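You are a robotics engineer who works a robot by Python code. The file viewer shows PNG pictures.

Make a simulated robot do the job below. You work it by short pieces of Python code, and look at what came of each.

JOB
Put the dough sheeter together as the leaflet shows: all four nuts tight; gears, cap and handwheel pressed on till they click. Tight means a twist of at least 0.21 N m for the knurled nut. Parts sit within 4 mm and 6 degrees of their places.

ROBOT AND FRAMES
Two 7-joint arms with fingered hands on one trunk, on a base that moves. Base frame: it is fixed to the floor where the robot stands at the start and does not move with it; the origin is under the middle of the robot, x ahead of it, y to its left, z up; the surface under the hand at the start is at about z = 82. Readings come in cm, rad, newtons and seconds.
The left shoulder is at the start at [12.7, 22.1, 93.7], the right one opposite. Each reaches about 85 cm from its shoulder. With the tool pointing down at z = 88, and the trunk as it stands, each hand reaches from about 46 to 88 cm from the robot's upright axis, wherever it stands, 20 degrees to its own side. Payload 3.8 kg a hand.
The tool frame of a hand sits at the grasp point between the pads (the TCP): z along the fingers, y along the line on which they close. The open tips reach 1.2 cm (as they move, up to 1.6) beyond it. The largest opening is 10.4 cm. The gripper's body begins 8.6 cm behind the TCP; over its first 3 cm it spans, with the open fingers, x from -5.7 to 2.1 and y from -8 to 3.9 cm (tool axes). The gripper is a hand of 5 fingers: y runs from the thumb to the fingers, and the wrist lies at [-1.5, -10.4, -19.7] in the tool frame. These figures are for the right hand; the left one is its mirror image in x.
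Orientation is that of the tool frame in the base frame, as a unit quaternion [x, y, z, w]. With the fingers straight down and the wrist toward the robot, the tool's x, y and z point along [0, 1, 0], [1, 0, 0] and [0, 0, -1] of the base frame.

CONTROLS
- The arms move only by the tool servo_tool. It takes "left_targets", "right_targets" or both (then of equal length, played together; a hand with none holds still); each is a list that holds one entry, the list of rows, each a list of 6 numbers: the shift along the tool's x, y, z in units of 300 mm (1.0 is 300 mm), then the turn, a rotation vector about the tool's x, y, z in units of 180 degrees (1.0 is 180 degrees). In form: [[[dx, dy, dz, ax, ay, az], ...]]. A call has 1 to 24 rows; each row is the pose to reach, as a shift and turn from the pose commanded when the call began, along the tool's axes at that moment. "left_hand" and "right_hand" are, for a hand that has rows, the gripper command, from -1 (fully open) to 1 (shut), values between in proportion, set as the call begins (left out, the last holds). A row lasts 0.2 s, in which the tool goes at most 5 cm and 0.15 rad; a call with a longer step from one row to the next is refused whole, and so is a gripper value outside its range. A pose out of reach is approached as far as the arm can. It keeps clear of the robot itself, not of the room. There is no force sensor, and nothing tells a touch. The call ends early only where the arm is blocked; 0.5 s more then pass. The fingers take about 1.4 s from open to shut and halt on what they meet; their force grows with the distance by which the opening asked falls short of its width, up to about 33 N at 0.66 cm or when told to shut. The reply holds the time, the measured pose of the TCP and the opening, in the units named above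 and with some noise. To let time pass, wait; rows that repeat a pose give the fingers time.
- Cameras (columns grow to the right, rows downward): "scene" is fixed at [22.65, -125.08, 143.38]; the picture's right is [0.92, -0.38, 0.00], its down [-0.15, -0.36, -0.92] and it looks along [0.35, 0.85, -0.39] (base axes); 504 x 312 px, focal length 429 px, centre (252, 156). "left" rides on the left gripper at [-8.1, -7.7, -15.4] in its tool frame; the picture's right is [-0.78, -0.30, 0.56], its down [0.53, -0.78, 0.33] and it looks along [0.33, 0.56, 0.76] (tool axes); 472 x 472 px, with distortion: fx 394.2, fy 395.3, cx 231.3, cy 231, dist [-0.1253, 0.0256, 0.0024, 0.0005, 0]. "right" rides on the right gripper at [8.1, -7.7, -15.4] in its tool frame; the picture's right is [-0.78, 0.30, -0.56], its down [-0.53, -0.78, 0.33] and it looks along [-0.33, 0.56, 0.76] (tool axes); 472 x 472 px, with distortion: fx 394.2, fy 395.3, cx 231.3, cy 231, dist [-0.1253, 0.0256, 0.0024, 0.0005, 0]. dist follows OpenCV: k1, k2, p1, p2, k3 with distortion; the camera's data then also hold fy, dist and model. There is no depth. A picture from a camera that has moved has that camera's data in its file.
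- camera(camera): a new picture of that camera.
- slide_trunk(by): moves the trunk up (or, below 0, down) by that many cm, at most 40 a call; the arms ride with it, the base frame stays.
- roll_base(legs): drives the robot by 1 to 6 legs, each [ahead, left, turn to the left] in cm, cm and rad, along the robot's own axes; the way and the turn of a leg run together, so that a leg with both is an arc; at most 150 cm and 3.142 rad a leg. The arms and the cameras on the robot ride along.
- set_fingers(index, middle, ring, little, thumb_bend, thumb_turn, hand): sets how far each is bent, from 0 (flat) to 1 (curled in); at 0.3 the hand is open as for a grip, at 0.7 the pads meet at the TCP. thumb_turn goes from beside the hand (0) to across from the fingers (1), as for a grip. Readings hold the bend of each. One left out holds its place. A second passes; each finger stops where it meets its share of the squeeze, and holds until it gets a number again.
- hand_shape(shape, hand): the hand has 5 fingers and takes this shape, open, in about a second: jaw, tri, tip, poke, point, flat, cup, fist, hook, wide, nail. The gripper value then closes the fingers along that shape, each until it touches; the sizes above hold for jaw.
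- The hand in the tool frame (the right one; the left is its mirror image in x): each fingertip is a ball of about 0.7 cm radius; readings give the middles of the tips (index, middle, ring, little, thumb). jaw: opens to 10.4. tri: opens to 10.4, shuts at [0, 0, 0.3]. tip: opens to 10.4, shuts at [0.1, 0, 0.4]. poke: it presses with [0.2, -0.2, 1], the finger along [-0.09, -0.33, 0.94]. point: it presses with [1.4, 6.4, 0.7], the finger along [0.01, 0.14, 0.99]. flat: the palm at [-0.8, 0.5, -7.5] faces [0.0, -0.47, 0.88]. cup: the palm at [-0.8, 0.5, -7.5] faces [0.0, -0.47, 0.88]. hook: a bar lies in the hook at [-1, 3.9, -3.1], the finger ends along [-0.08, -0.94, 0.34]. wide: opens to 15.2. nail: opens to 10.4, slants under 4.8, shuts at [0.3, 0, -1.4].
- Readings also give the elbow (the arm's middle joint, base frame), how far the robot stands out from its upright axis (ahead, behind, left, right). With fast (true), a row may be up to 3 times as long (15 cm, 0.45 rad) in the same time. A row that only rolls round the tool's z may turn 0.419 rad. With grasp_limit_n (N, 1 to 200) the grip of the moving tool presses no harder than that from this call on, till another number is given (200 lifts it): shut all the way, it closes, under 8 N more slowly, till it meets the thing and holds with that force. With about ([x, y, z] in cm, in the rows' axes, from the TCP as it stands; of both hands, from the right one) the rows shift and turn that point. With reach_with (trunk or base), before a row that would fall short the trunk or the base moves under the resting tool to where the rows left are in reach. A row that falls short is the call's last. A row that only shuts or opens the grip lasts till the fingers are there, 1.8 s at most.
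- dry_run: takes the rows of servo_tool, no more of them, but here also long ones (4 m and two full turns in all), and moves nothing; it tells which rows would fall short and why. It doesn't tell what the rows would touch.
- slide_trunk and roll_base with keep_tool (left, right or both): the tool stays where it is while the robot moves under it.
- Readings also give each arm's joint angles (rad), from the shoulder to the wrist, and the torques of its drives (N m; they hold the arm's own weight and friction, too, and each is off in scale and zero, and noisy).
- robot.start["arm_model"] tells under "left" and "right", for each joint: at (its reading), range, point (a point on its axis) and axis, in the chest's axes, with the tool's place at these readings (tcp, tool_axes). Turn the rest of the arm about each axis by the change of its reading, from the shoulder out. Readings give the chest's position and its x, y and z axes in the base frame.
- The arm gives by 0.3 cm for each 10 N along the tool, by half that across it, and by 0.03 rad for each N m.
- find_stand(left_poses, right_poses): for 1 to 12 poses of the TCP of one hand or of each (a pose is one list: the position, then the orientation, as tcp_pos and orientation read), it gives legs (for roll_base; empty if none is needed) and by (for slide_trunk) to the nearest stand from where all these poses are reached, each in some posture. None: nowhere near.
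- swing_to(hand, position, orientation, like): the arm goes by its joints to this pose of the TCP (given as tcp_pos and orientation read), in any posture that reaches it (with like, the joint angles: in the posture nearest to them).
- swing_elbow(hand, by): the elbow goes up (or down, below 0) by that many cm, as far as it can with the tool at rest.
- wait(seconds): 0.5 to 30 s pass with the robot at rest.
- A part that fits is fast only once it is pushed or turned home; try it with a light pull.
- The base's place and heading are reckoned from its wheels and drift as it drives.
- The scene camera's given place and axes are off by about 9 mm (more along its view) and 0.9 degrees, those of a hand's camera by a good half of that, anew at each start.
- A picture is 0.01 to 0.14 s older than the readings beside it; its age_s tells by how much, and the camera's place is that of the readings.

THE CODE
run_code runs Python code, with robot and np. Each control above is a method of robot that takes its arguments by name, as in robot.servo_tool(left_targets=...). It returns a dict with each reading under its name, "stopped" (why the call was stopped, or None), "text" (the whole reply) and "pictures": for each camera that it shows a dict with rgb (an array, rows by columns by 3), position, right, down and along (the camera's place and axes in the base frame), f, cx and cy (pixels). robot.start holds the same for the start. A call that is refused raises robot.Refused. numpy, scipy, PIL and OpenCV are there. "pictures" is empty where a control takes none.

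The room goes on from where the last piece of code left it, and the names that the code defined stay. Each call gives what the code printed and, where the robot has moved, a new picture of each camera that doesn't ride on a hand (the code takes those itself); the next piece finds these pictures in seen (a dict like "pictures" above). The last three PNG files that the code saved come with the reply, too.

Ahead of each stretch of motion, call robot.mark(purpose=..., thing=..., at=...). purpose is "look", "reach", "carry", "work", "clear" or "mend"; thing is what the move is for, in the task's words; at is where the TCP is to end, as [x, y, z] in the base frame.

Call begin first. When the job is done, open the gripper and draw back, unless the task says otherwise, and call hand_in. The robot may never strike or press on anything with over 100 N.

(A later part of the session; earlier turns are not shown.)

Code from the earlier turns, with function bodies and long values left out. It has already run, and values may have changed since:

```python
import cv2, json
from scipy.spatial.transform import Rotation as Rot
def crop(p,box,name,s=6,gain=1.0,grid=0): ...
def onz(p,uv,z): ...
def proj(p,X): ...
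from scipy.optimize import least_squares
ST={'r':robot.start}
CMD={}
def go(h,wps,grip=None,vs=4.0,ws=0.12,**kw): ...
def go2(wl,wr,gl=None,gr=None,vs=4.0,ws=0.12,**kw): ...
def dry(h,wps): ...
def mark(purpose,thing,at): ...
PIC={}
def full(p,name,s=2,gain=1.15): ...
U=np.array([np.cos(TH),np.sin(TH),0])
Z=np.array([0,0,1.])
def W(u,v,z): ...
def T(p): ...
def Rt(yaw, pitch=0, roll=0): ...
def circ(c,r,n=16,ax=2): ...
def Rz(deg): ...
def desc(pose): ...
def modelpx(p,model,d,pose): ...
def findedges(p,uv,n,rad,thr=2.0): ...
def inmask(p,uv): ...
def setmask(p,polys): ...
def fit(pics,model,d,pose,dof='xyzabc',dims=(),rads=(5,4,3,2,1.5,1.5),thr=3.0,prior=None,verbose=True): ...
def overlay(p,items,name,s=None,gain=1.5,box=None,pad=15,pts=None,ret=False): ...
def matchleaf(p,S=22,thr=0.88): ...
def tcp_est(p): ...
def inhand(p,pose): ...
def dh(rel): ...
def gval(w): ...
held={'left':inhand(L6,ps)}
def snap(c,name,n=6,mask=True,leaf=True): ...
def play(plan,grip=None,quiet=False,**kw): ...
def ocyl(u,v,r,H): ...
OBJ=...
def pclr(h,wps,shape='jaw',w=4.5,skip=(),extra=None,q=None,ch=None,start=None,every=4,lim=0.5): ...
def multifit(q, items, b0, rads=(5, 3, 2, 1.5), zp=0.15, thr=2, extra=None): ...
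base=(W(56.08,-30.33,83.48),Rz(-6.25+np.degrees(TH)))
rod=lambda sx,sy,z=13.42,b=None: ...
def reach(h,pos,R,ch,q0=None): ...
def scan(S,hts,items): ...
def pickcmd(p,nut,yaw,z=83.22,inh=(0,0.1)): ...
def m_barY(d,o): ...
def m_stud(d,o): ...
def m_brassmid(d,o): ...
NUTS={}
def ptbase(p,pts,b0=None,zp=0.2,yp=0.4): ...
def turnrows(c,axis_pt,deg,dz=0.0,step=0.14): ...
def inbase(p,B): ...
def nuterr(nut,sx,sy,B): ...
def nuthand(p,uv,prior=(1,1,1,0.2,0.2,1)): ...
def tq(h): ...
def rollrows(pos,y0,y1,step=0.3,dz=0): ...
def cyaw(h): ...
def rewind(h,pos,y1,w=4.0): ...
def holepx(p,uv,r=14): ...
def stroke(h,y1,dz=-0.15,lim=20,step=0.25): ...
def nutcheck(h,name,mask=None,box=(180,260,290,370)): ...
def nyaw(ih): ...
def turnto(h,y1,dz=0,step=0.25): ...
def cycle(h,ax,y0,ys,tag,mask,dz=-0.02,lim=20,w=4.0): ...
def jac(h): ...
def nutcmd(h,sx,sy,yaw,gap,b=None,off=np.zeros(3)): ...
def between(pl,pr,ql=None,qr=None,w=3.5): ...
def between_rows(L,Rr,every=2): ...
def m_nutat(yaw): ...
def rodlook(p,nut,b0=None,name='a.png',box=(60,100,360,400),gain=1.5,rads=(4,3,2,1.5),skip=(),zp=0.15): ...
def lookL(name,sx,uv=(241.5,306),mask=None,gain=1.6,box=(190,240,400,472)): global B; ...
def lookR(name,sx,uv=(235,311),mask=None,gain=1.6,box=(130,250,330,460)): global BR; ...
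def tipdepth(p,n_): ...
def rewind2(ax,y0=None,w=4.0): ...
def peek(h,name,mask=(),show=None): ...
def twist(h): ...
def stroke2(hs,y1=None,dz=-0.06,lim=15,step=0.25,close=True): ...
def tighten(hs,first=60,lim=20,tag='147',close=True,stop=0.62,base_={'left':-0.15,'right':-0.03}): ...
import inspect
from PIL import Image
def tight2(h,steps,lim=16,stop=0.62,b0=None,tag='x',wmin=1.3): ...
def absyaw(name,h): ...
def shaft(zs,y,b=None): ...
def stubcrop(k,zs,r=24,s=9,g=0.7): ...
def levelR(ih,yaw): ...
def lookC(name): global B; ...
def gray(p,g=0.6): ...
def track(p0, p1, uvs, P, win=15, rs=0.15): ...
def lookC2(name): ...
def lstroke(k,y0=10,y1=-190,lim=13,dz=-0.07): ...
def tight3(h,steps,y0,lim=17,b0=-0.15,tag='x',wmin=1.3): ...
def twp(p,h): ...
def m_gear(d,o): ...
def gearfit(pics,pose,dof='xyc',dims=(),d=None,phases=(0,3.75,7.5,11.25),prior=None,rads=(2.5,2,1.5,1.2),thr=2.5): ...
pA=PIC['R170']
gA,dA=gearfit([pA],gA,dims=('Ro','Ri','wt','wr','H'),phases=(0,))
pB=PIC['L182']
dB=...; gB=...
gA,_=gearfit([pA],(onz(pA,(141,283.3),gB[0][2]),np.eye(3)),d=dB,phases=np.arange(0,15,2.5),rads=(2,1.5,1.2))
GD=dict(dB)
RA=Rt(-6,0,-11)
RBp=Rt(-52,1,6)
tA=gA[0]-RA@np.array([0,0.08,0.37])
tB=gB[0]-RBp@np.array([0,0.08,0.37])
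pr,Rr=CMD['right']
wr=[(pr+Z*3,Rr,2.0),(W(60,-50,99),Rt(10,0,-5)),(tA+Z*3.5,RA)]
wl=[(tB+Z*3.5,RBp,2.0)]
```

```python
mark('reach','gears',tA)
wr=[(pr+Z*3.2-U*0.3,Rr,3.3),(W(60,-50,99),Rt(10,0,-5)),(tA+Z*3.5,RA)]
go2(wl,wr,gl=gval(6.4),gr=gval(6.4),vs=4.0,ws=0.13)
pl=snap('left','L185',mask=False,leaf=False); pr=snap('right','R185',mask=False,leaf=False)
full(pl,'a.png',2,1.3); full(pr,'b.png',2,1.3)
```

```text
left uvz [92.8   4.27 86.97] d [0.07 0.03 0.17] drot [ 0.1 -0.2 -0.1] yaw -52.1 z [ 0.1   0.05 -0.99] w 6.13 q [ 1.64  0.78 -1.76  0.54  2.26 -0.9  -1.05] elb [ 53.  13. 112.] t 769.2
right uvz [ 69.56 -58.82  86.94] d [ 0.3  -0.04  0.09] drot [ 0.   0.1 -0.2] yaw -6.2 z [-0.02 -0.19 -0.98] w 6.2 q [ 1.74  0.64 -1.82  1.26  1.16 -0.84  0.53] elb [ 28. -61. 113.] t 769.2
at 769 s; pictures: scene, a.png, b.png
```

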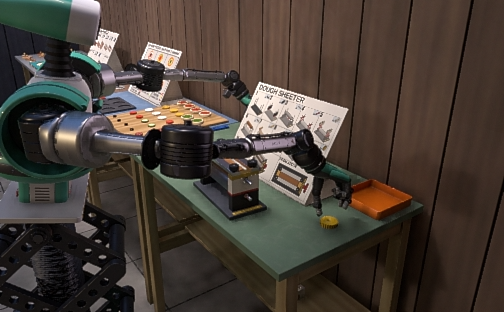

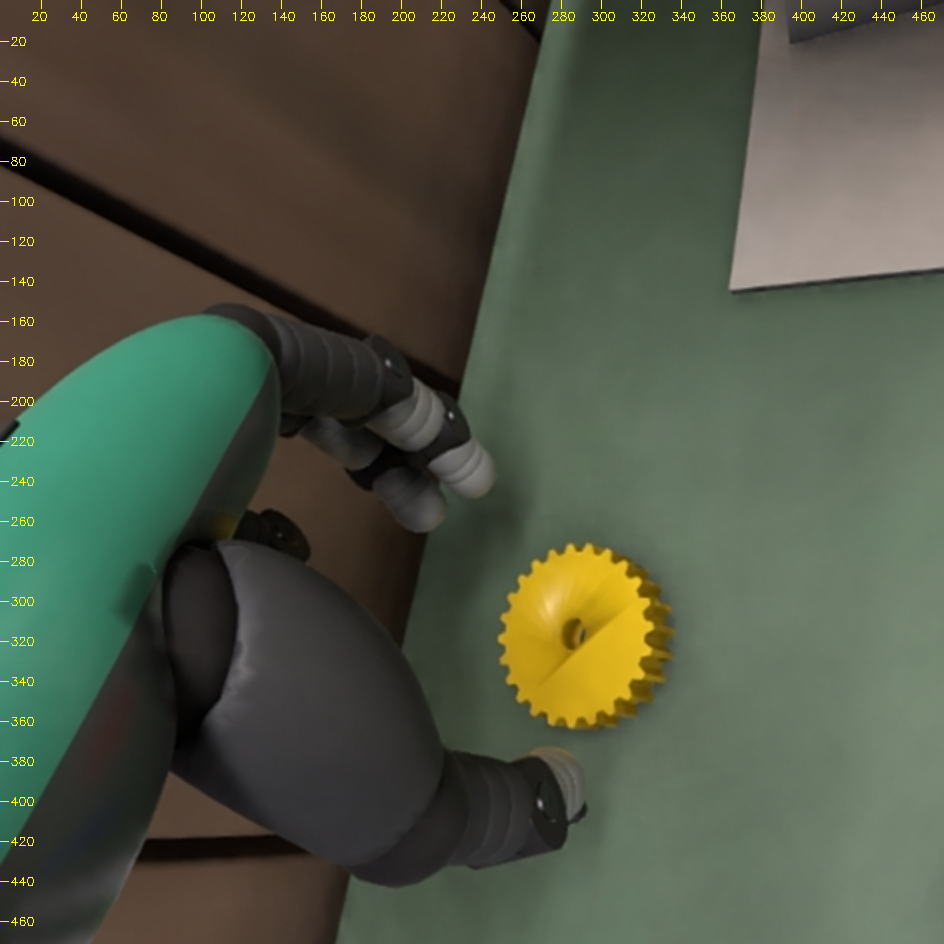

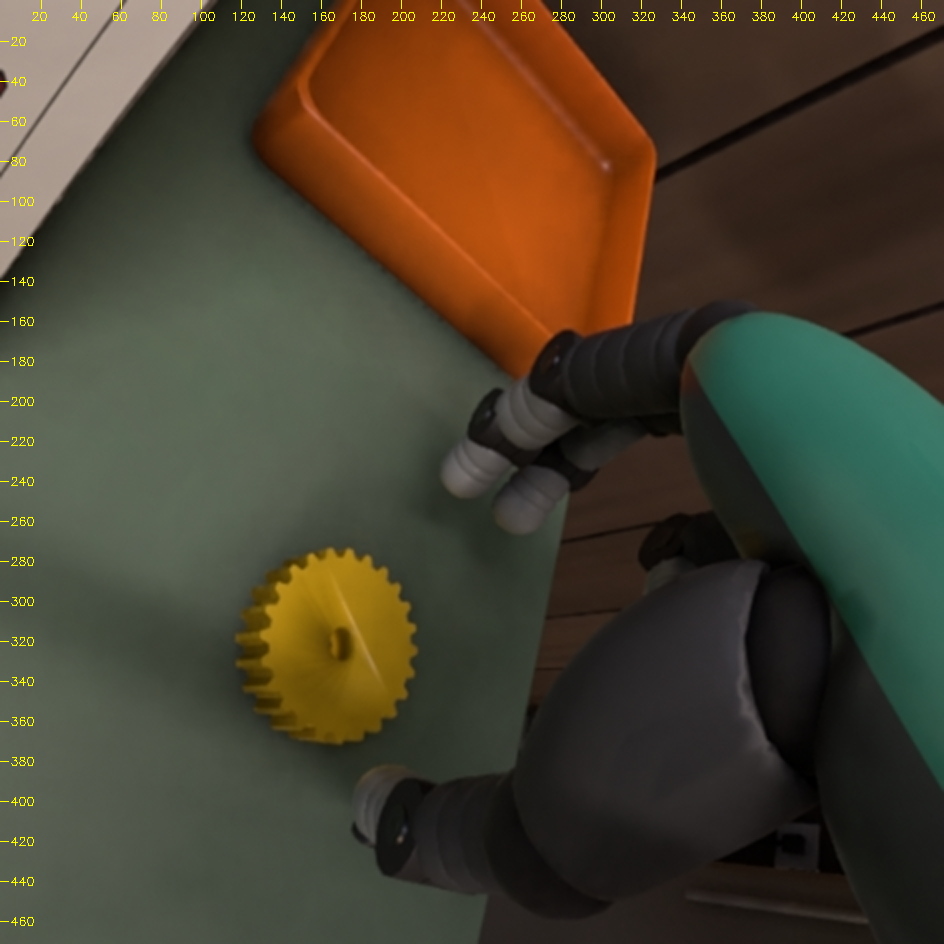

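```python
def gearat(p,pose,dof='xyc',**kw):
    return gearfit([p],pose,dof=dof,phases=kw.pop('phases',np.arange(0,15,2.5)),rads=kw.pop('rads',(3,2,1.5,1.2)),**kw)[0]
gA=gearat(pr,(onz(pr,(170,322),83.15),np.eye(3))); gA=gearat(pr,gA,'xyzc',phases=(0,))
gB=gearat(pl,(onz(pl,(286,317),83.15),np.eye(3))); gB=gearat(pl,gB,'xyzc',phases=(0,))
for p in (pl,pr): print(T(tcp_est(p)[0]).round(2),T(p['cmd'][p['cam']][0]-tcp_est(p)[0]).round(2))
for tl in (11,15):
    RP=Rt(-6.4,0,90-tl)
    wp=[(W(64,-57,93),Rt(-6,0,15)),(W(57,-52,92),Rt(-6.4,0,50)),(shaft(4.0,-16.5),RP),(shaft(4.0,-11.9),RP),(shaft(8.85,-16.5),RP),(shaft(8.85,-11.9),RP)]
    dry('right',wp)
```

```text
gear uvz [ 69.31 -58.68  83.15] yaw -12.99 zaxis [0. 0. 1.] {} score 73.4
gear uvz [ 69.33 -58.72  83.09] yaw -12.97 zaxis [0. 0. 1.] {} score 79.1
gear uvz [92.71  4.15 83.15] yaw -1.85 zaxis [0. 0. 1.] {} score 79.4
gear uvz [92.77  4.15 83.05] yaw -1.84 zaxis [0. 0. 1.] {} score 92.7
[92.7   4.24 86.91] [ 0.03 -0.   -0.11]
[ 69.56 -58.92  86.98] [-0.3   0.13 -0.13]
every row is in reach
right 
every row is in reach
right
at 769 s; pictures: scene
```

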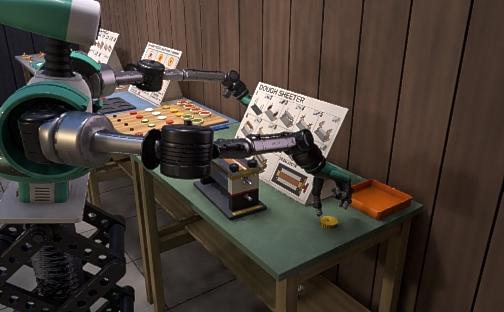

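```python
RA=Rt(-6,1.5,-10)
tA=gA[0]-RA@np.array([0,0.05,0.37]); tA[2]=83.2
tB=gB[0]-RBp@np.array([0,0.05,0.37]); tB[2]=83.2
oA=W(-0.15,0.1,-0.08); oB=W(0,0,-0.12)
go2([(tB+oB+Z*1.2,RBp,2.4),(tB+oB,RBp,0.6)],[(tA+oA+Z*1.2,RA,2.4),(tA+oA,RA,0.6)])
MGL=[np.array([(0,140),(140,150),(215,170),(255,235),(240,255),(222,272),(160,285),(205,330),(225,368),(285,368),(300,410),(280,440),(0,472)])]
MGR=[np.array([(472,140),(330,150),(260,165),(215,230),(228,255),(258,274),(310,285),(268,350),(255,382),(180,376),(168,415),(200,450),(472,472)])]
pl=snap('left','L186',n=4,mask=False,leaf=False); pr=snap('right','R186',n=4,mask=False,leaf=False); setmask(pl,MGL); setmask(pr,MGR)
for p,g,nm in ((pl,gB,'a.png'),(pr,gA,'b.png')):
    g2=gearat(p,g,'xyc',phases=(0,),rads=(4,3,2,1.5)); t,R=tcp_est(p); print(T(t).round(2),(R.T@(g2[0]-Z*0.25-t)).round(2)); overlay(p,[(m_gear,GD,g2)],nm,gain=1.4,box=(130,200,340,440),s=4)
```

```text
left uvz [92.74  4.28 83.27] d [0.04 0.11 0.19] drot [-0.  -0.1 -0.2] yaw -52.2 z [ 0.1   0.05 -0.99] w 6.13 q [ 1.56  0.72 -1.71  0.43  2.29 -0.89 -1.13] elb [ 53.  11. 109.] t 770.5
right uvz [ 69.11 -58.44  83.16] d [-0.03  0.11  0.04] drot [-0.2  0.1 -0.1] yaw -6.1 z [ 0.   -0.18 -0.98] w 6.2 q [ 1.69  0.65 -1.86  1.28  1.09 -0.75  0.62] elb [ 27. -61. 112.] t 770.5
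gear uvz [92.96  4.15 83.05] yaw -1.92 zaxis [0. 0. 1.] {} score 64.7
[92.81  4.19 83.34] [0.04 0.11 0.55]
gear uvz [ 69.29 -58.73  83.09] yaw -12.92 zaxis [0. 0. 1.] {} score 79.8
[ 69.07 -58.5   83.26] [-0.12  0.24  0.46]
at 770 s; pictures: scene, a.png, b.png
```

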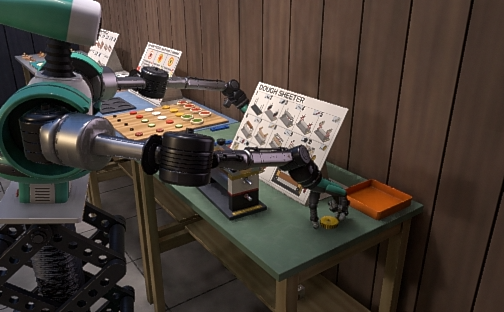

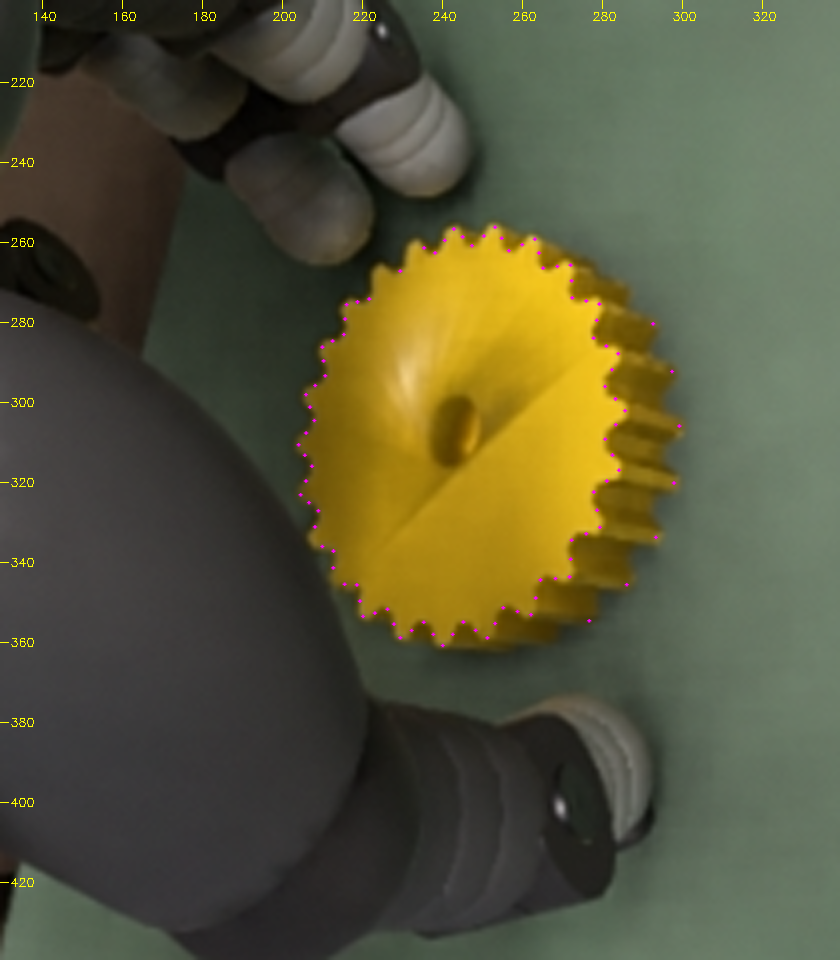

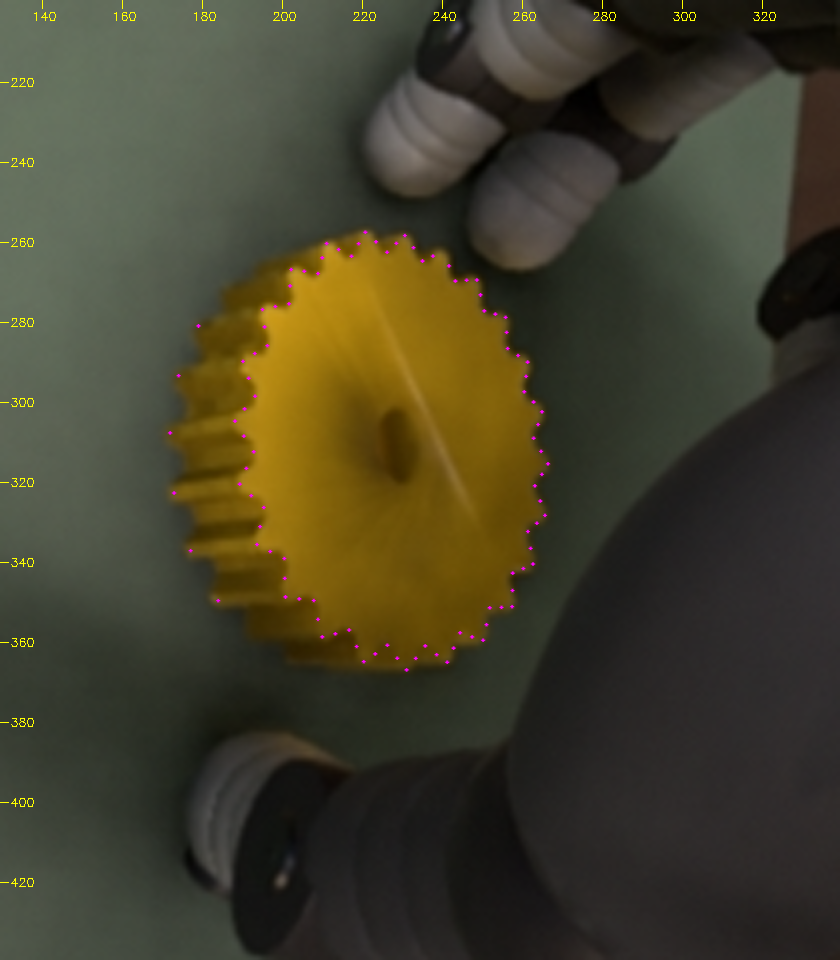

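```python
play({'left':[(CMD['left'][0]-Z*0.12,RBp)],'right':[(CMD['right'][0]+W(0.15,-0.1,-0.06),RA)]},quiet=True)
play({'left':[CMD['left']],'right':[CMD['right']]},{'left':1,'right':1},grasp_limit_n=15)
for h in ('left','right'): print(ST['r'][h+'_fingertips'])
mark('carry','gear',shaft(4.0,-15))
a,b=CMD['left'][0],CMD['right'][0]
go2([(a+Z*1.6,RBp,0.8),(a+W(-1.5,0,4.5),RBp,2.5)],[(b+Z*1.6,RA,0.8),(b+W(-1,0,4.5),RA,2.5)])
MGL2=[np.array([(0,140),(140,150),(215,170),(262,245),(250,268),(232,272),(222,288),(160,290),(205,330),(222,350),(250,345),(285,350),(295,400),(280,440),(0,472)])]
MGR2=[np.array([(472,140),(330,150),(260,165),(208,240),(222,266),(245,270),(258,288),(310,290),(268,345),(250,358),(215,352),(180,358),(168,405),(200,450),(472,472)])]
MG={'left':MGL2,'right':MGR2}
def gearhand(h,name,ih0,show=None,mask=None,phases=(0,),prior=(0.4,0.4,0.4,0.15,0.15,0.3),rads=(3,2,1.5,1.2)):
    p=snap(h,name,n=4,mask=False,leaf=False); setmask(p,mask or MG[h]); t,R=tcp_est(p)
    g=gearat(p,(t+R@ih0[0],R@ih0[1]),'xyzabc',phases=phases,prior=prior,rads=rads); ih=inhand(p,g); print(h,dh(ih),'w',ST['r'][h+'_gripper_width'])
    if show: overlay(p,[(m_gear,GD,g)],show,gain=1.4,box=(140,220,330,410),s=5)
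    return p,g,ih
ihB=inhand(PIC['L186'],gB); ihA=inhand(PIC['R186'],gA)
ph=(-5,-2.5,0,2.5,5,7.5)
_,_,ihB=gearhand('left','L187',(np.array([0.04,0.03,0.2]),ihB[1]),'a.png',phases=ph); _,_,ihA=gearhand('right','R187',(np.array([-0.05,0.03,0.15]),ihA[1]),'b.png',phases=ph)
```

```text
left uvz [92.71  4.29 83.27] d [0.01 0.12 0.31] drot [ 0.1 -0.2 -0.1] yaw -52.1 z [ 0.1   0.05 -0.99] w 4.05 q [ 1.55  0.72 -1.71  0.42  2.29 -0.89 -1.13] elb [ 53.  11. 109.] t 772.5
right uvz [ 69.26 -58.6   83.39] d [-0.02  0.05  0.33] drot [-0.1 -0.1 -0. ] yaw -6.0 z [ 0.01 -0.18 -0.98] w 4.13 q [ 1.69  0.64 -1.86  1.27  1.09 -0.74  0.61] elb [ 28. -61. 112.] t 772.5
[[-0.91, 2.54, 0.49], [0.99, 2.52, 0.32], [2.57, -0.67, -5.49], [3.55, -0.8, -6.25], [-0.03, -3.25, 0.29]]
[[0.9, 2.63, 0.37], [-0.72, 2.22, 0.44], [-2.6, -0.66, -5.56], [-3.55, -0.82, -6.26], [-0.13, -3.31, 0.31]]
left uvz [91.08  4.11 87.45] d [-0.13 -0.06 -0.01] drot [ 0.  -0.2 -0.1] yaw -52.1 z [ 0.1   0.05 -0.99] w 3.68 q [ 1.72  0.9  -1.85  0.77  2.24 -0.83 -0.95] elb [ 52.  16. 113.] t 774.5
right uvz [ 68.14 -58.62  87.49] d [-0.14  0.03 -0.07] drot [-0.3  0.1  0. ] yaw -6.0 z [ 0.   -0.18 -0.98] w 3.67 q [ 1.76  0.71 -1.83  1.39  1.11 -0.83  0.6 ] elb [ 26. -62. 114.] t 774.5
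gear uvz [91.18  4.38 87.55] yaw -0.33 zaxis [-0.006 -0.006  1.   ] {} score 44.2
left pos [-0.01 -0.13  0.2 ] x [0.781 0.618 0.091] z [ 0.101  0.019 -0.995] w 3.68
gear uvz [ 68.12 -58.9   86.97] yaw -8.98 zaxis [-0.04   0.036  0.999] {} score 17.4
right pos [-0.3   0.1   0.69] x [-0.054  0.998 -0.012] z [-0.146 -0.019 -0.989] w 3.67
at 775 s; pictures: scene, a.png, b.png
```

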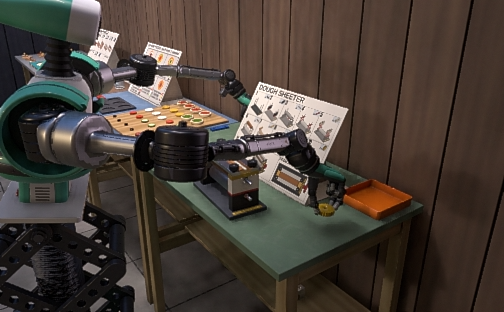

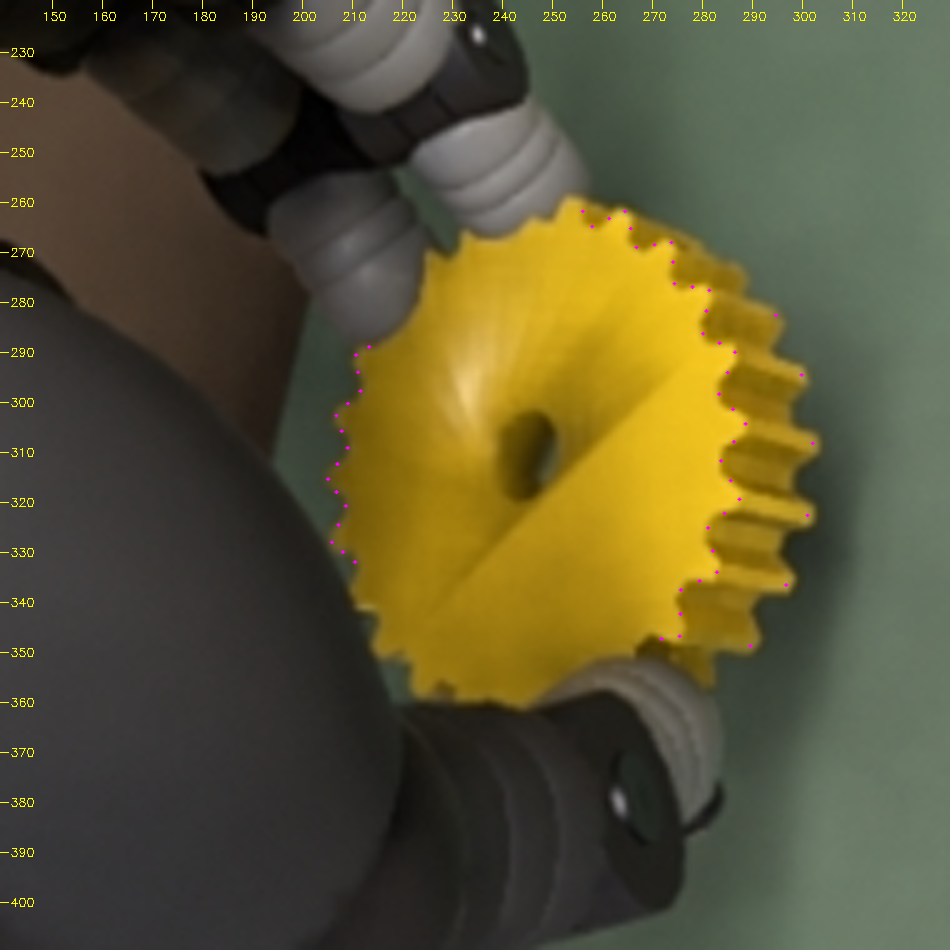

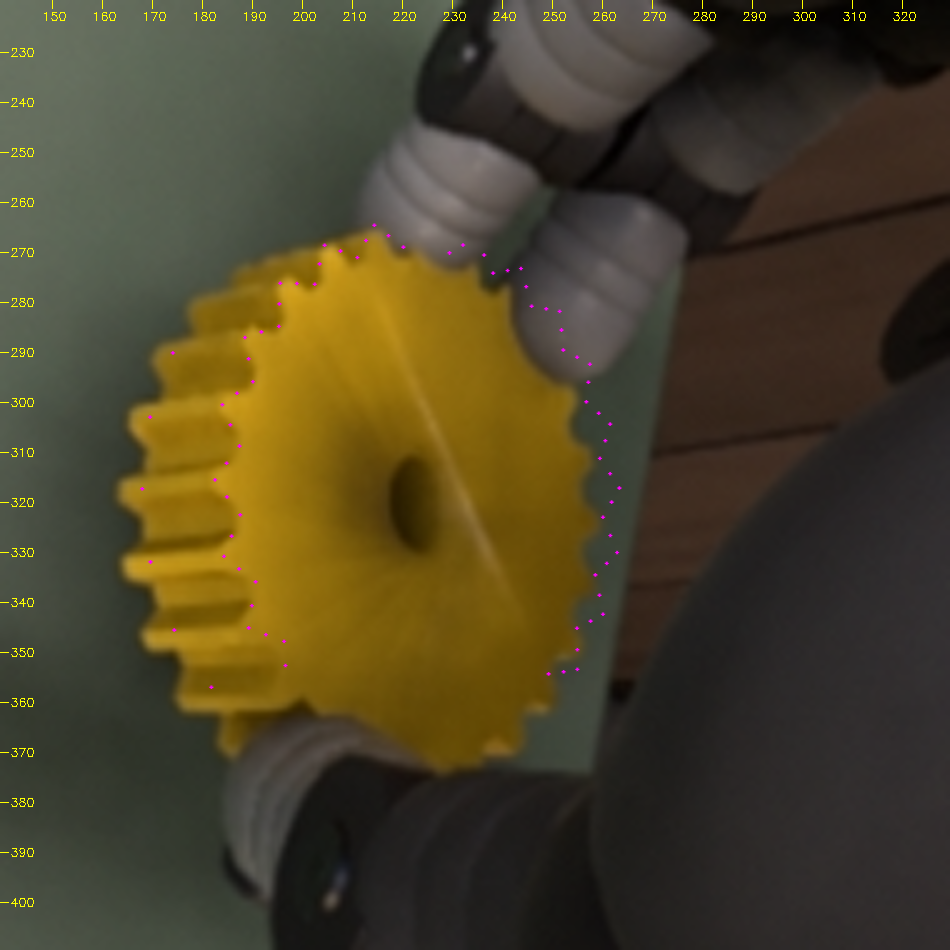

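```python
def gearscore(p,ps_,d=None,thr=2.0):
    uv,n,vis=modelpx(p,m_gear,d or GD,ps_); off,ok,g=findedges(p,uv,n,1.2,thr); ok&=vis&~inmask(p,uv); return (np.exp(-off[ok]**2/0.15)*np.clip(g[ok]/6,0,1)).sum()
def gearsearch(p,uv,ih0,tilts=(-6,0,6),pit=(0,),phases=(0,5,10),dd=(0,),thr=2.0):
    t,R=tcp_est(p); c=np.array(p['position']); best=None
    for k in dd:
        q=onz(p,uv,c[2]-10) if False else None
        ray=rayof(p,uv); P0=c+ray*(np.linalg.norm(t+R@ih0[0]-c)+k)
        for a in tilts:
            for b in pit:
                for y in phases:
                    R0=R@Rot.from_euler('yx',[a,b],degrees=True).as_matrix()@ih0[1]@Rz(y)
                    ps_,_=fit([p],m_gear,GD,(P0,R0),'xyzabc',(),(3,2,1.5,1.2),thr,prior=(0.3,0.3,0.3,0.15,0.15,0.3),verbose=False); sc=gearscore(p,ps_)
                    if best is None or sc>best[0]: best=(sc,ps_)
    ih=inhand(p,best[1]); print('score %.1f'%best[0],desc(best[1]),'|',dh(ih)); return best[1],ih
def rayof(p,uv):
    c=np.array(p['position'],float); al=np.array(p['along'],float)
    s=least_squares(lambda x:np.array(proj(p,c+20*(al+x[0]*np.array(p['right'])+x[1]*np.array(p['down'])))).ravel()-np.array(uv),[0,0]); d=al+s.x[0]*np.array(p['right'])+s.x[1]*np.array(p['down']); return d/np.linalg.norm(d)
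MGR2=[np.array([(472,140),(330,150),(260,165),(208,240),(214,264),(228,277),(240,280),(244,295),(258,299),(310,290),(268,345),(256,372),(228,371),(205,360),(182,372),(168,405),(200,450),(472,472)])]
MG['right']=MGR2
p=PIC['R187']; setmask(p,MGR2)
g,ihA=gearsearch(p,(223,320),(np.array([-0.05,0.03,0.15]),inhand(PIC['R186'],gA)[1]),tilts=(-8,-4,0,4,8))
overlay(p,[(m_gear,GD,g)],'b.png',gain=1.6,box=(140,220,330,410),s=5)
```

```text
score 50.3 uvz [ 67.77 -58.53  87.31] yaw -12.34 zaxis [ 0.01  -0.048  0.999] | pos [-0.03 -0.28  0.28] x [-0.1    0.993  0.063] z [-0.223  0.039 -0.974]
at 775 s; pictures: b.png
```

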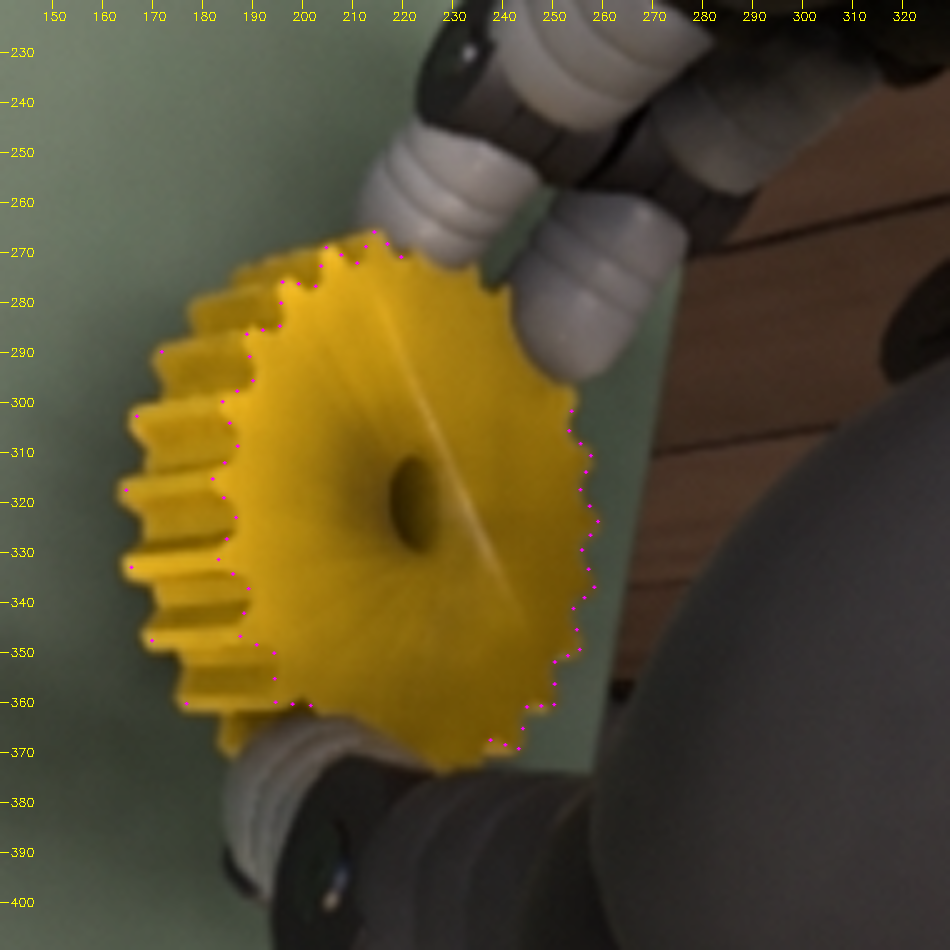

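```python
held['right']=ihA; held['left']=ihB; OBJ.pop('gearA',None); OBJ.pop('gearB',None)
def alignR(R0,a_in,a_w):
    a=R0@a_in; ax=np.cross(a,a_w); s=np.linalg.norm(ax)
    return R0 if s<1e-9 else Rot.from_rotvec(ax/s*np.arctan2(s,a@a_w)).as_matrix()@R0
def presspose(ih,zs,y,b=None,R0=None):
    b=b or base; R=alignR(Rt(-6.25,0,77) if R0 is None else R0,ih[1][:,2],-b[1][:,1]); return shaft(zs,y,b)-R@ih[0],R
def gpts(ih,r=2.45,H=1.1):
    t=np.linspace(0,2*np.pi,16,endpoint=False); P=np.vstack([np.c_[r*np.cos(t),r*np.sin(t),0*t+z] for z in (0,-H)]); return ih[0]+P@ih[1].T
P1=presspose(ihA,4.0,-13.64-1.1-2.0)
wr=[(W(64,-58,91),Rt(-6,0,15)),(W(57,-53,90.5),Rt(-6,0,52)),P1]
q=pclr('right',wr+[presspose(ihA,4.0,-12.1)],'tri',4.4,extra=gpts(ihA),skip=('steel',),every=3)
```

```text
[ 67.6 -58.5  88.1] [(4.4, 'table', 'part'), (7.1, 'nRB', 'cam'), (7.9, 'rods', 'cam')] e 0.000 jm 0.76
[ 65.4 -58.2  89.9] [(5.6, 'table', 'part'), (10.8, 'leaflet', 'part'), (11.4, 'nRB', 'cam')] e 0.000 jm 0.84
[ 63.2 -57.4  90.9] [(6.4, 'table', 'part'), (11.7, 'leaflet', 'tip'), (13.0, 'wood', 'part')] e 0.000 jm 0.93
[ 60.9 -55.8  90.8] [(5.9, 'table', 'part'), (10.4, 'wood', 'part'), (11.9, 'stack', 'part')] e 0.000 jm 0.89
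[ 58.6 -54.1  90.6] [(5.7, 'table', 'part'), (8.2, 'wood', 'part'), (10.4, 'stack', 'part')] e 0.000 jm 0.62
[ 56.6 -52.   90. ] [(5.1, 'table', 'part'), (6.0, 'wood', 'part'), (8.8, 'stack', 'part')] e 0.000 jm 0.34
[ 55.3 -49.2  88.6] [(2.9, 'table', 'curled'), (3.8, 'wood', 'part'), (5.9, 'plate', 'part')] e 0.000 jm 0.05
[ 54.7 -45.7  87.6] [(1.2, 'table', 'curled'), (2.1, 'wood', 'part'), (2.2, 'plate', 'part')] e 0.000 jm 0.01
[ 55.  -42.7  87.6] [(0.4, 'stack', 'part'), (1.1, 'rods', 'part'), (1.2, 'table', 'curled')] e 0.000 jm 0.03
q [ 0.78  1.07 -1.07  1.67  2.83 -0.56 -0.42]
at 775 s; pictures: none, as the robot has not moved
```

```python
go('right',wr,vs=3.5,ws=0.12)
p=snap('right','R188',n=5,mask=False,leaf=False); full(p,'a.png',2,1.4)
setmask(p,MGR2); t,R=tcp_est(p); g=gearat(p,(t+R@ihA[0],R@ihA[1]),'xyzabc',phases=(0,),prior=(0.3,0.3,0.3,0.15,0.15,0.3)); print(dh(inhand(p,g)))
print(base[1].T@(g[0]-base[0]),base[1].T@g[1][:,2])
_=gearhand('left','L188',ihB)
```

```text
right uvz [ 54.35 -47.23  87.66] d [-0.15  0.04  0.08] drot [-0.1  0.1  0.2] yaw -8.3 z [ 0.14  0.96 -0.22] w 3.63 q [ 0.76  1.1  -1.02  1.58  2.84 -0.69 -0.42] elb [ 10. -64. 102.] t 777.8
gear uvz [ 54.03 -46.7   87.29] yaw -5.55 zaxis [-0.098 -0.995 -0.016] {} score 51.7
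pos [-0.07 -0.24  0.4 ] x [-0.091  0.993  0.07 ] z [-0.241  0.047 -0.97 ]
[ -0.25529744 -16.50070953   3.81225459] [ 0.01059827 -0.99982268 -0.01556552]
gear uvz [91.17  4.38 87.57] yaw -0.39 zaxis [-0.005 -0.004  1.   ] {} score 44.0
left pos [-0.03 -0.14  0.18] x [0.78  0.619 0.092] z [ 0.103  0.018 -0.995] w 3.68
at 778 s; pictures: scene, a.png
```

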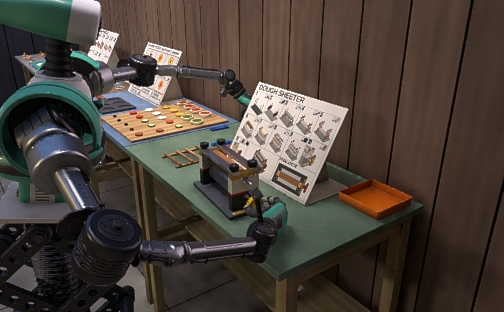

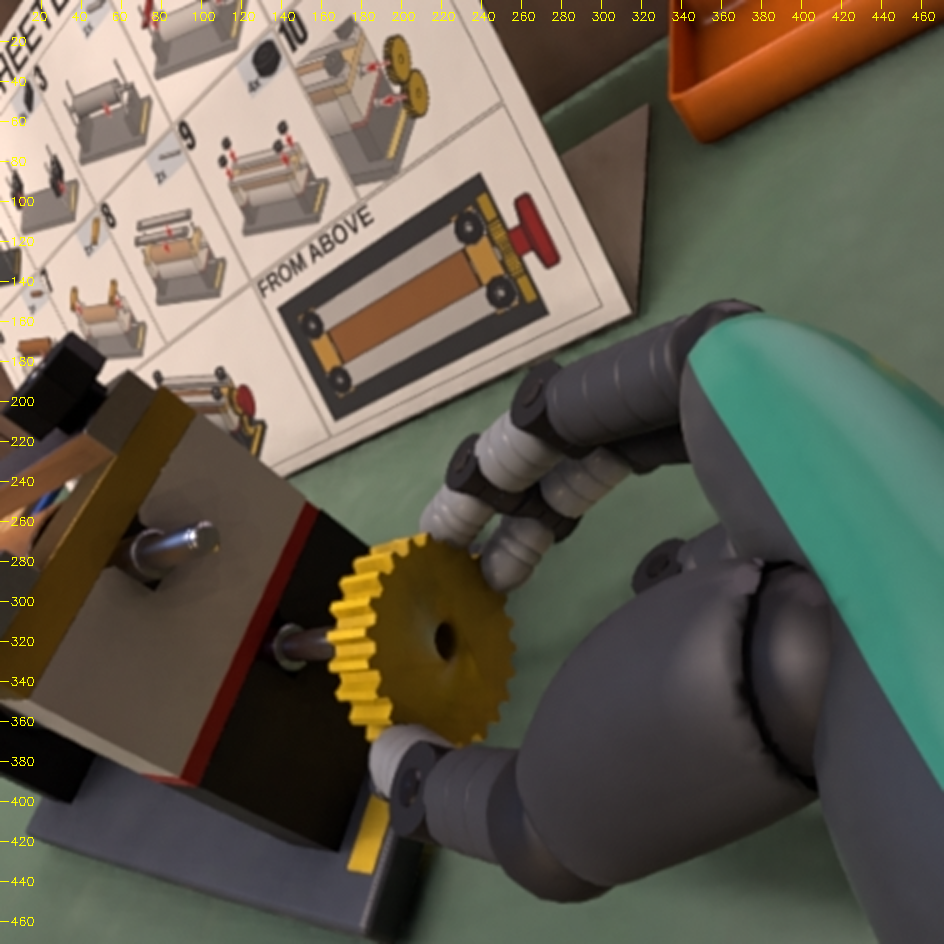

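```python
p=snap('right','R188',n=14,mask=False,leaf=False)
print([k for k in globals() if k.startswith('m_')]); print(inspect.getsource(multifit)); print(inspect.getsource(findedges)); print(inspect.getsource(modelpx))
def gcrop(p,box,name,s=6,g=0.6,pts=None,grid=10):
    q=dict(p); q['rgb']=255*(np.clip(np.asarray(p['rgb'],np.float32),0,255)/255)**g; crop(q,box,name,s,1.0,grid=grid)
    if pts is not None:
        a=np.array(Image.open(name))
        for u in pts: cv2.circle(a,(int(((u[0]-box[0]+0.5)*s-0.5)*8),int(((u[1]-box[1]+0.5)*s-0.5)*8)),10,(255,0,255),-1,cv2.LINE_AA,3)
        Image.fromarray(a).save(name)
gcrop(p,(0,170,230,450),'a.png',4); gcrop(p,(50,245,175,345),'b.png',9,grid=5)
```

```text
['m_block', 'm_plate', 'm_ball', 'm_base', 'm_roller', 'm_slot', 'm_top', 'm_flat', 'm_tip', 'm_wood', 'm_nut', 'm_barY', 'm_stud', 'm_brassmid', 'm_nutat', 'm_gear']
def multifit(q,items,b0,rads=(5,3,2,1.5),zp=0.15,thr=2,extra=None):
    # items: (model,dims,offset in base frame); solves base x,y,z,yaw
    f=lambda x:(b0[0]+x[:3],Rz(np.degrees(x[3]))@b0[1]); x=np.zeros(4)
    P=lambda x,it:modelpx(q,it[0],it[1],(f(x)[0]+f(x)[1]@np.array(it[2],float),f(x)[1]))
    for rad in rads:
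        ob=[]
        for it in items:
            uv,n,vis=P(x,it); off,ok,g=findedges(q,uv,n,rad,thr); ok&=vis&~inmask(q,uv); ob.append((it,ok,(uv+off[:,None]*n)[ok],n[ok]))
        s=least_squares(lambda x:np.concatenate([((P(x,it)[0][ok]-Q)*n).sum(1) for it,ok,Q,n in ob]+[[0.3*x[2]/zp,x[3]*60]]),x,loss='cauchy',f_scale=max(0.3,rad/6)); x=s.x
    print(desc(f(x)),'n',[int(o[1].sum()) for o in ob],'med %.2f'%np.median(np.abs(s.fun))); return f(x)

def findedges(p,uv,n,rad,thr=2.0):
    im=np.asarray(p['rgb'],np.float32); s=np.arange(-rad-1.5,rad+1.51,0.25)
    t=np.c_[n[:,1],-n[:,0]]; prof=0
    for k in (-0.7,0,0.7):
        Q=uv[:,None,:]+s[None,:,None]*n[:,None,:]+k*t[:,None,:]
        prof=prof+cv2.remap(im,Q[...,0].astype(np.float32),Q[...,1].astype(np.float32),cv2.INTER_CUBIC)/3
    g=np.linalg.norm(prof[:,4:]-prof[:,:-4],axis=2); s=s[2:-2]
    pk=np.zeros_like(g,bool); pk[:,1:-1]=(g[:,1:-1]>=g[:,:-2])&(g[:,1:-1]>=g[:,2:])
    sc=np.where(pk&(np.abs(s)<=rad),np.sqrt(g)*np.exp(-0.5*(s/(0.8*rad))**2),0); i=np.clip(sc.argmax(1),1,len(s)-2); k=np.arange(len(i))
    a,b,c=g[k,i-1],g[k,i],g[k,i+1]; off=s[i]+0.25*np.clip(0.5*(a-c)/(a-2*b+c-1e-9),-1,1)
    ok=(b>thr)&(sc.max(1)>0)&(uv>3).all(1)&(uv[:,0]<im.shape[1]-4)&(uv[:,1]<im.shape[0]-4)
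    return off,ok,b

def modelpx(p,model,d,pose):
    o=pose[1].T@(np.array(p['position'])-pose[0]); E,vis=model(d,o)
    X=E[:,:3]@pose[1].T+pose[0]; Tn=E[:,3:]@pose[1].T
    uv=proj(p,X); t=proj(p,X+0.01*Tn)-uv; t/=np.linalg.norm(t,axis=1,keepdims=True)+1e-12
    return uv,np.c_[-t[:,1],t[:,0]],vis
at 778 s; pictures: a.png, b.png
```

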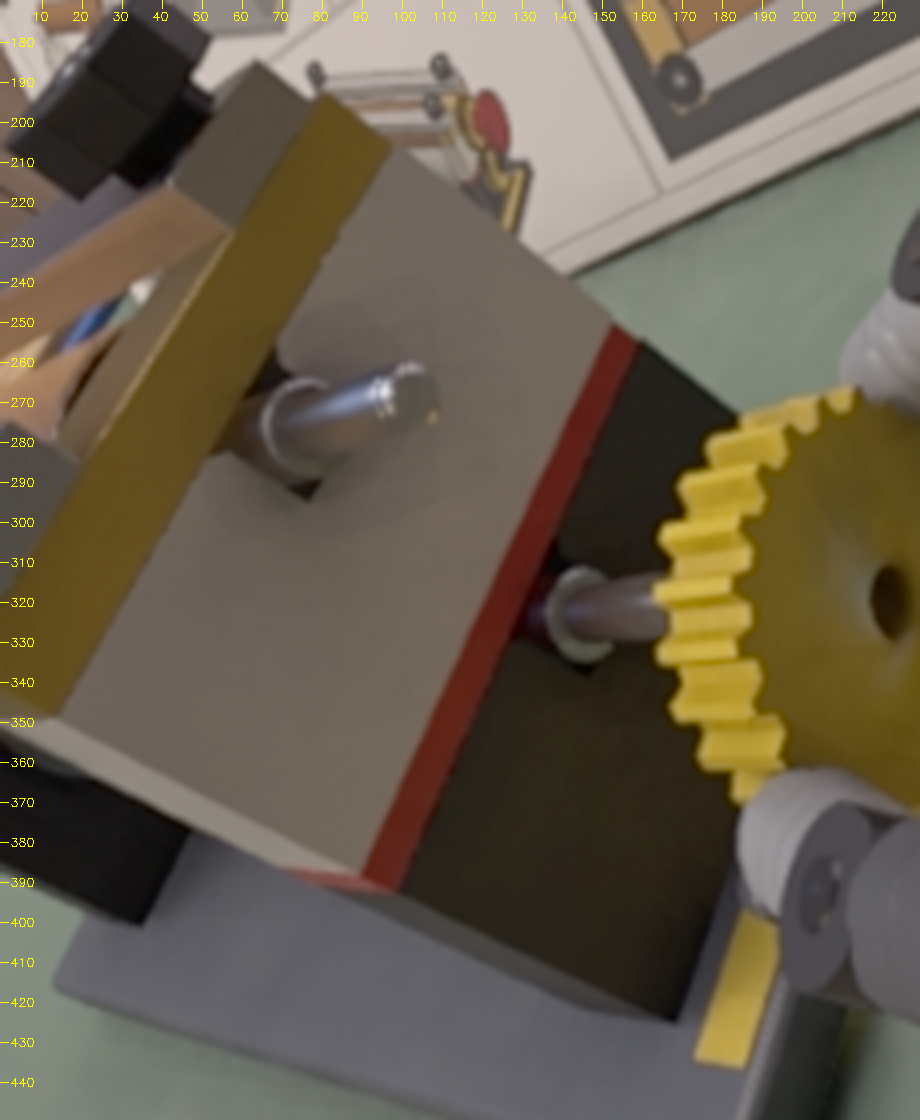

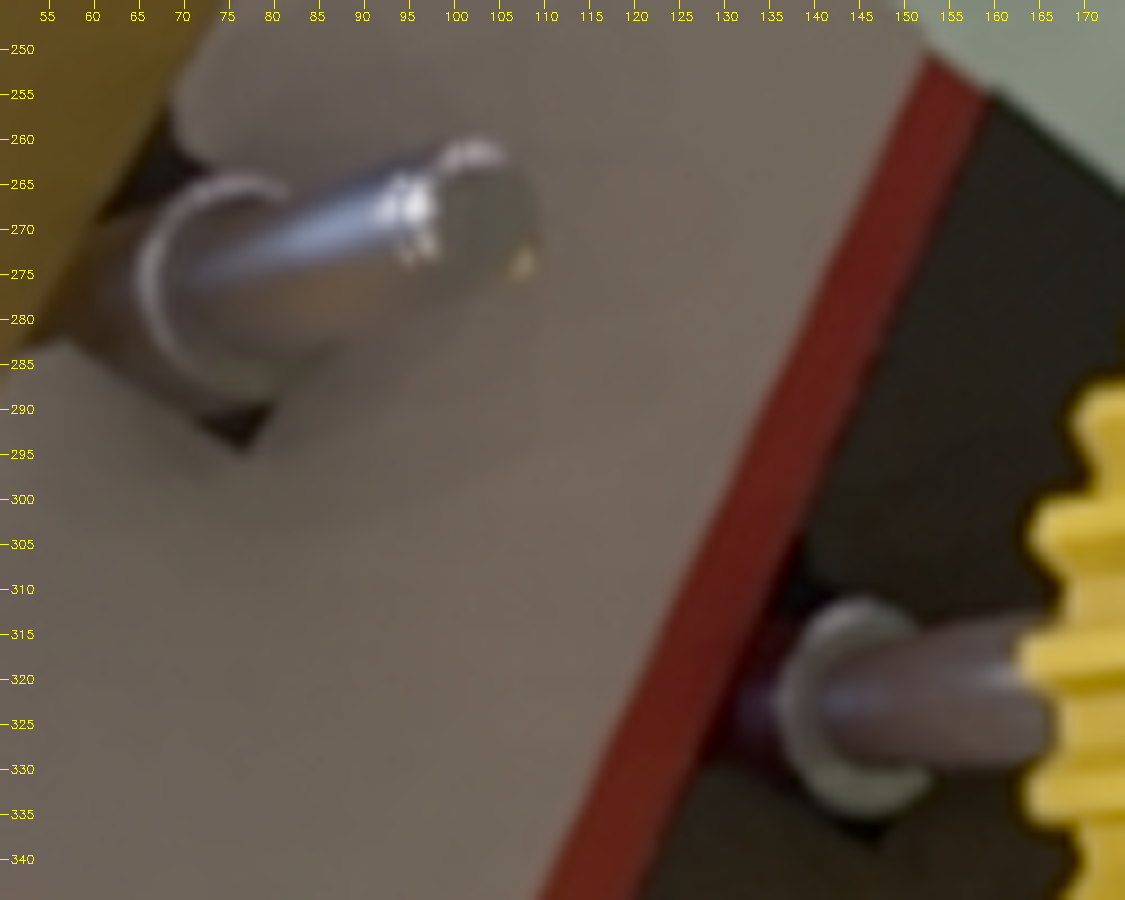

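```python
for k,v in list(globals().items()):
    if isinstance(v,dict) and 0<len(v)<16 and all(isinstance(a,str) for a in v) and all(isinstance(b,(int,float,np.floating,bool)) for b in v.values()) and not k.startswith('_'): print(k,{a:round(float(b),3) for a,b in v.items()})
p=PIC['R188']
def ony(p,uv,y,b=None):
    b=b or base; c=b[1].T@(np.array(p['position'])-b[0]); d=b[1].T@rayof(p,uv); return c+d*(y-c[1])/d[1]
for nm,uv in [('shim back top',(153,250.3)),('shim back bot',(159.7,254.8)),('shim fr top',(89.3,387.5)),('shim fr bot',(99.2,392.3)),('dark fr bot',(169,424.7)),('light back top',(97.5,205.5)),('brass back top',(81,193)),('light fr top',(14,349)),('slot up',(76.8,294.8)),('slot low',(147,339)),('low shoulder',(145.7,323.1)),('up shoulder',(76,277))]:
    print(nm,ony(p,uv,-10.6).round(2))
print(ony(p,(102.5,268.7),-13.64).round(2))
```

```text
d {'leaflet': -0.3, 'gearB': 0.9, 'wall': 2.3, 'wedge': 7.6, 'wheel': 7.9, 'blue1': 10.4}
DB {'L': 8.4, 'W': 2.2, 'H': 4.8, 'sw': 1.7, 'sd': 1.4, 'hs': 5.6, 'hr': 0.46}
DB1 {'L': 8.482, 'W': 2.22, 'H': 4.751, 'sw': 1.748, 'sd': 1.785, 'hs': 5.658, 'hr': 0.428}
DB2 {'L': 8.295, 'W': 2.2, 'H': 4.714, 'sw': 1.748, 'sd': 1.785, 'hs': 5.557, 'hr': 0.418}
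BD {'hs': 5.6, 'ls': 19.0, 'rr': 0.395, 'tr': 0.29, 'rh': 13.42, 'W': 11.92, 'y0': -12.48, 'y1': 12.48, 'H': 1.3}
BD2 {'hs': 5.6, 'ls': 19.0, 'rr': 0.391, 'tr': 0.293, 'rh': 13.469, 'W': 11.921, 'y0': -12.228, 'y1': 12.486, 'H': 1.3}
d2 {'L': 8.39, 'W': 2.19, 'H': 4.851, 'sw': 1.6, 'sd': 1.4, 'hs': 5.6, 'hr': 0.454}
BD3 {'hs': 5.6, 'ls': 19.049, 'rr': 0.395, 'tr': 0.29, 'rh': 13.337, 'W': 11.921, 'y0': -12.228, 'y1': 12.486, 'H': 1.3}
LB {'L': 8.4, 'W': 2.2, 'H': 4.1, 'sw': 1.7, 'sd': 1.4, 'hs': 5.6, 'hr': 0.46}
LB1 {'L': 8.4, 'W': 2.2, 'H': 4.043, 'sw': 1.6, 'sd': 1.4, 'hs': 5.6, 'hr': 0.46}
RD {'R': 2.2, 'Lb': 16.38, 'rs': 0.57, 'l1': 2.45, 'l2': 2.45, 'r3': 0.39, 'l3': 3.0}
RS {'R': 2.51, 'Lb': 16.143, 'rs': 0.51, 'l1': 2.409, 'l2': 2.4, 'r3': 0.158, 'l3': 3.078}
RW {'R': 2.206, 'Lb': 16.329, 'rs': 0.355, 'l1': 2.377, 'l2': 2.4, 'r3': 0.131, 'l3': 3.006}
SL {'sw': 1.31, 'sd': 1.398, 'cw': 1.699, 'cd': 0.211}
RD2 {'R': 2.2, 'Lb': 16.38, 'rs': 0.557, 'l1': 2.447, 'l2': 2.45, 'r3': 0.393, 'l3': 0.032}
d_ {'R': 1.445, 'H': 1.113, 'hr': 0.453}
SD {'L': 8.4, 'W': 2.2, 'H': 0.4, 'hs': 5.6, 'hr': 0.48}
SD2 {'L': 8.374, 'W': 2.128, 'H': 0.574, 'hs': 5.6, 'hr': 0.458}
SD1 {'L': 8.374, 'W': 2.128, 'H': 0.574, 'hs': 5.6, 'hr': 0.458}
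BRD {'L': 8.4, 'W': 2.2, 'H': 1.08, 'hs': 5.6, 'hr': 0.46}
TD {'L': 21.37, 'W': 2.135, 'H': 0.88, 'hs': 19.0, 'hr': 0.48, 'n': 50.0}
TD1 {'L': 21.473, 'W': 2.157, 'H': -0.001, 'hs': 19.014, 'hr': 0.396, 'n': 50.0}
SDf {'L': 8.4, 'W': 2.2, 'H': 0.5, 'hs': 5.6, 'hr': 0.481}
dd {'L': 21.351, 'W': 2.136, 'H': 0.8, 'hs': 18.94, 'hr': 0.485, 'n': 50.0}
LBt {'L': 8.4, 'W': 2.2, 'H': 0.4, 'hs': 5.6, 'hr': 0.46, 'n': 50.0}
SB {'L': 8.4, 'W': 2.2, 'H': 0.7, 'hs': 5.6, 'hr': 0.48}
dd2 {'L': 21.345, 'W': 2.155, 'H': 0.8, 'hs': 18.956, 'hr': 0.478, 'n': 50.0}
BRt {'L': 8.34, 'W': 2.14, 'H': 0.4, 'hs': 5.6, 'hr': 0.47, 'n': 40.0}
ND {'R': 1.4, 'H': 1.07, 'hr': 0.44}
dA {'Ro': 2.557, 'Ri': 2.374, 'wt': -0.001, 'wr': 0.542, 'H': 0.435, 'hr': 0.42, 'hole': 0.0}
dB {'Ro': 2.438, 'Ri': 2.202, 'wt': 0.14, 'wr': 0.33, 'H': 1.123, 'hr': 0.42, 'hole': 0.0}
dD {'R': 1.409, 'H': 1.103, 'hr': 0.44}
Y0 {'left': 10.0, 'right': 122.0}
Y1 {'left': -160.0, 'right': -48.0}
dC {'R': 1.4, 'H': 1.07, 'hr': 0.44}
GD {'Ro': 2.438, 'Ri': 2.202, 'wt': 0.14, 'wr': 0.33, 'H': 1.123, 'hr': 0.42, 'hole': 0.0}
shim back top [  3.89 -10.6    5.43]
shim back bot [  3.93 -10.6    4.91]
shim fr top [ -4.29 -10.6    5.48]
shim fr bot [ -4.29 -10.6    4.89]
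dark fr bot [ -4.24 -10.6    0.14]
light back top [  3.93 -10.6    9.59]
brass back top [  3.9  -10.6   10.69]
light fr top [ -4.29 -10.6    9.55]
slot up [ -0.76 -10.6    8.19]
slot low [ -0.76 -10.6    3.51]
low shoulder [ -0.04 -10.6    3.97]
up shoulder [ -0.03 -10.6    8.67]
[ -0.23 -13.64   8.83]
at 778 s; pictures: none, as the robot has not moved
```

```python
setmask(p,MGR2); print(matchleaf(p)); print([k for k in p.keys()])
```

```text
27
['position', 'right', 'down', 'along', 'f', 'cx', 'cy', 'fy', 'dist', 'model', 'age_s', 'rgb', 'rd', 'cam', 'stand', 'pos0', 'R0', 'cmd', 'mask', 'obs']
at 778 s; pictures: none, as the robot has not moved
```

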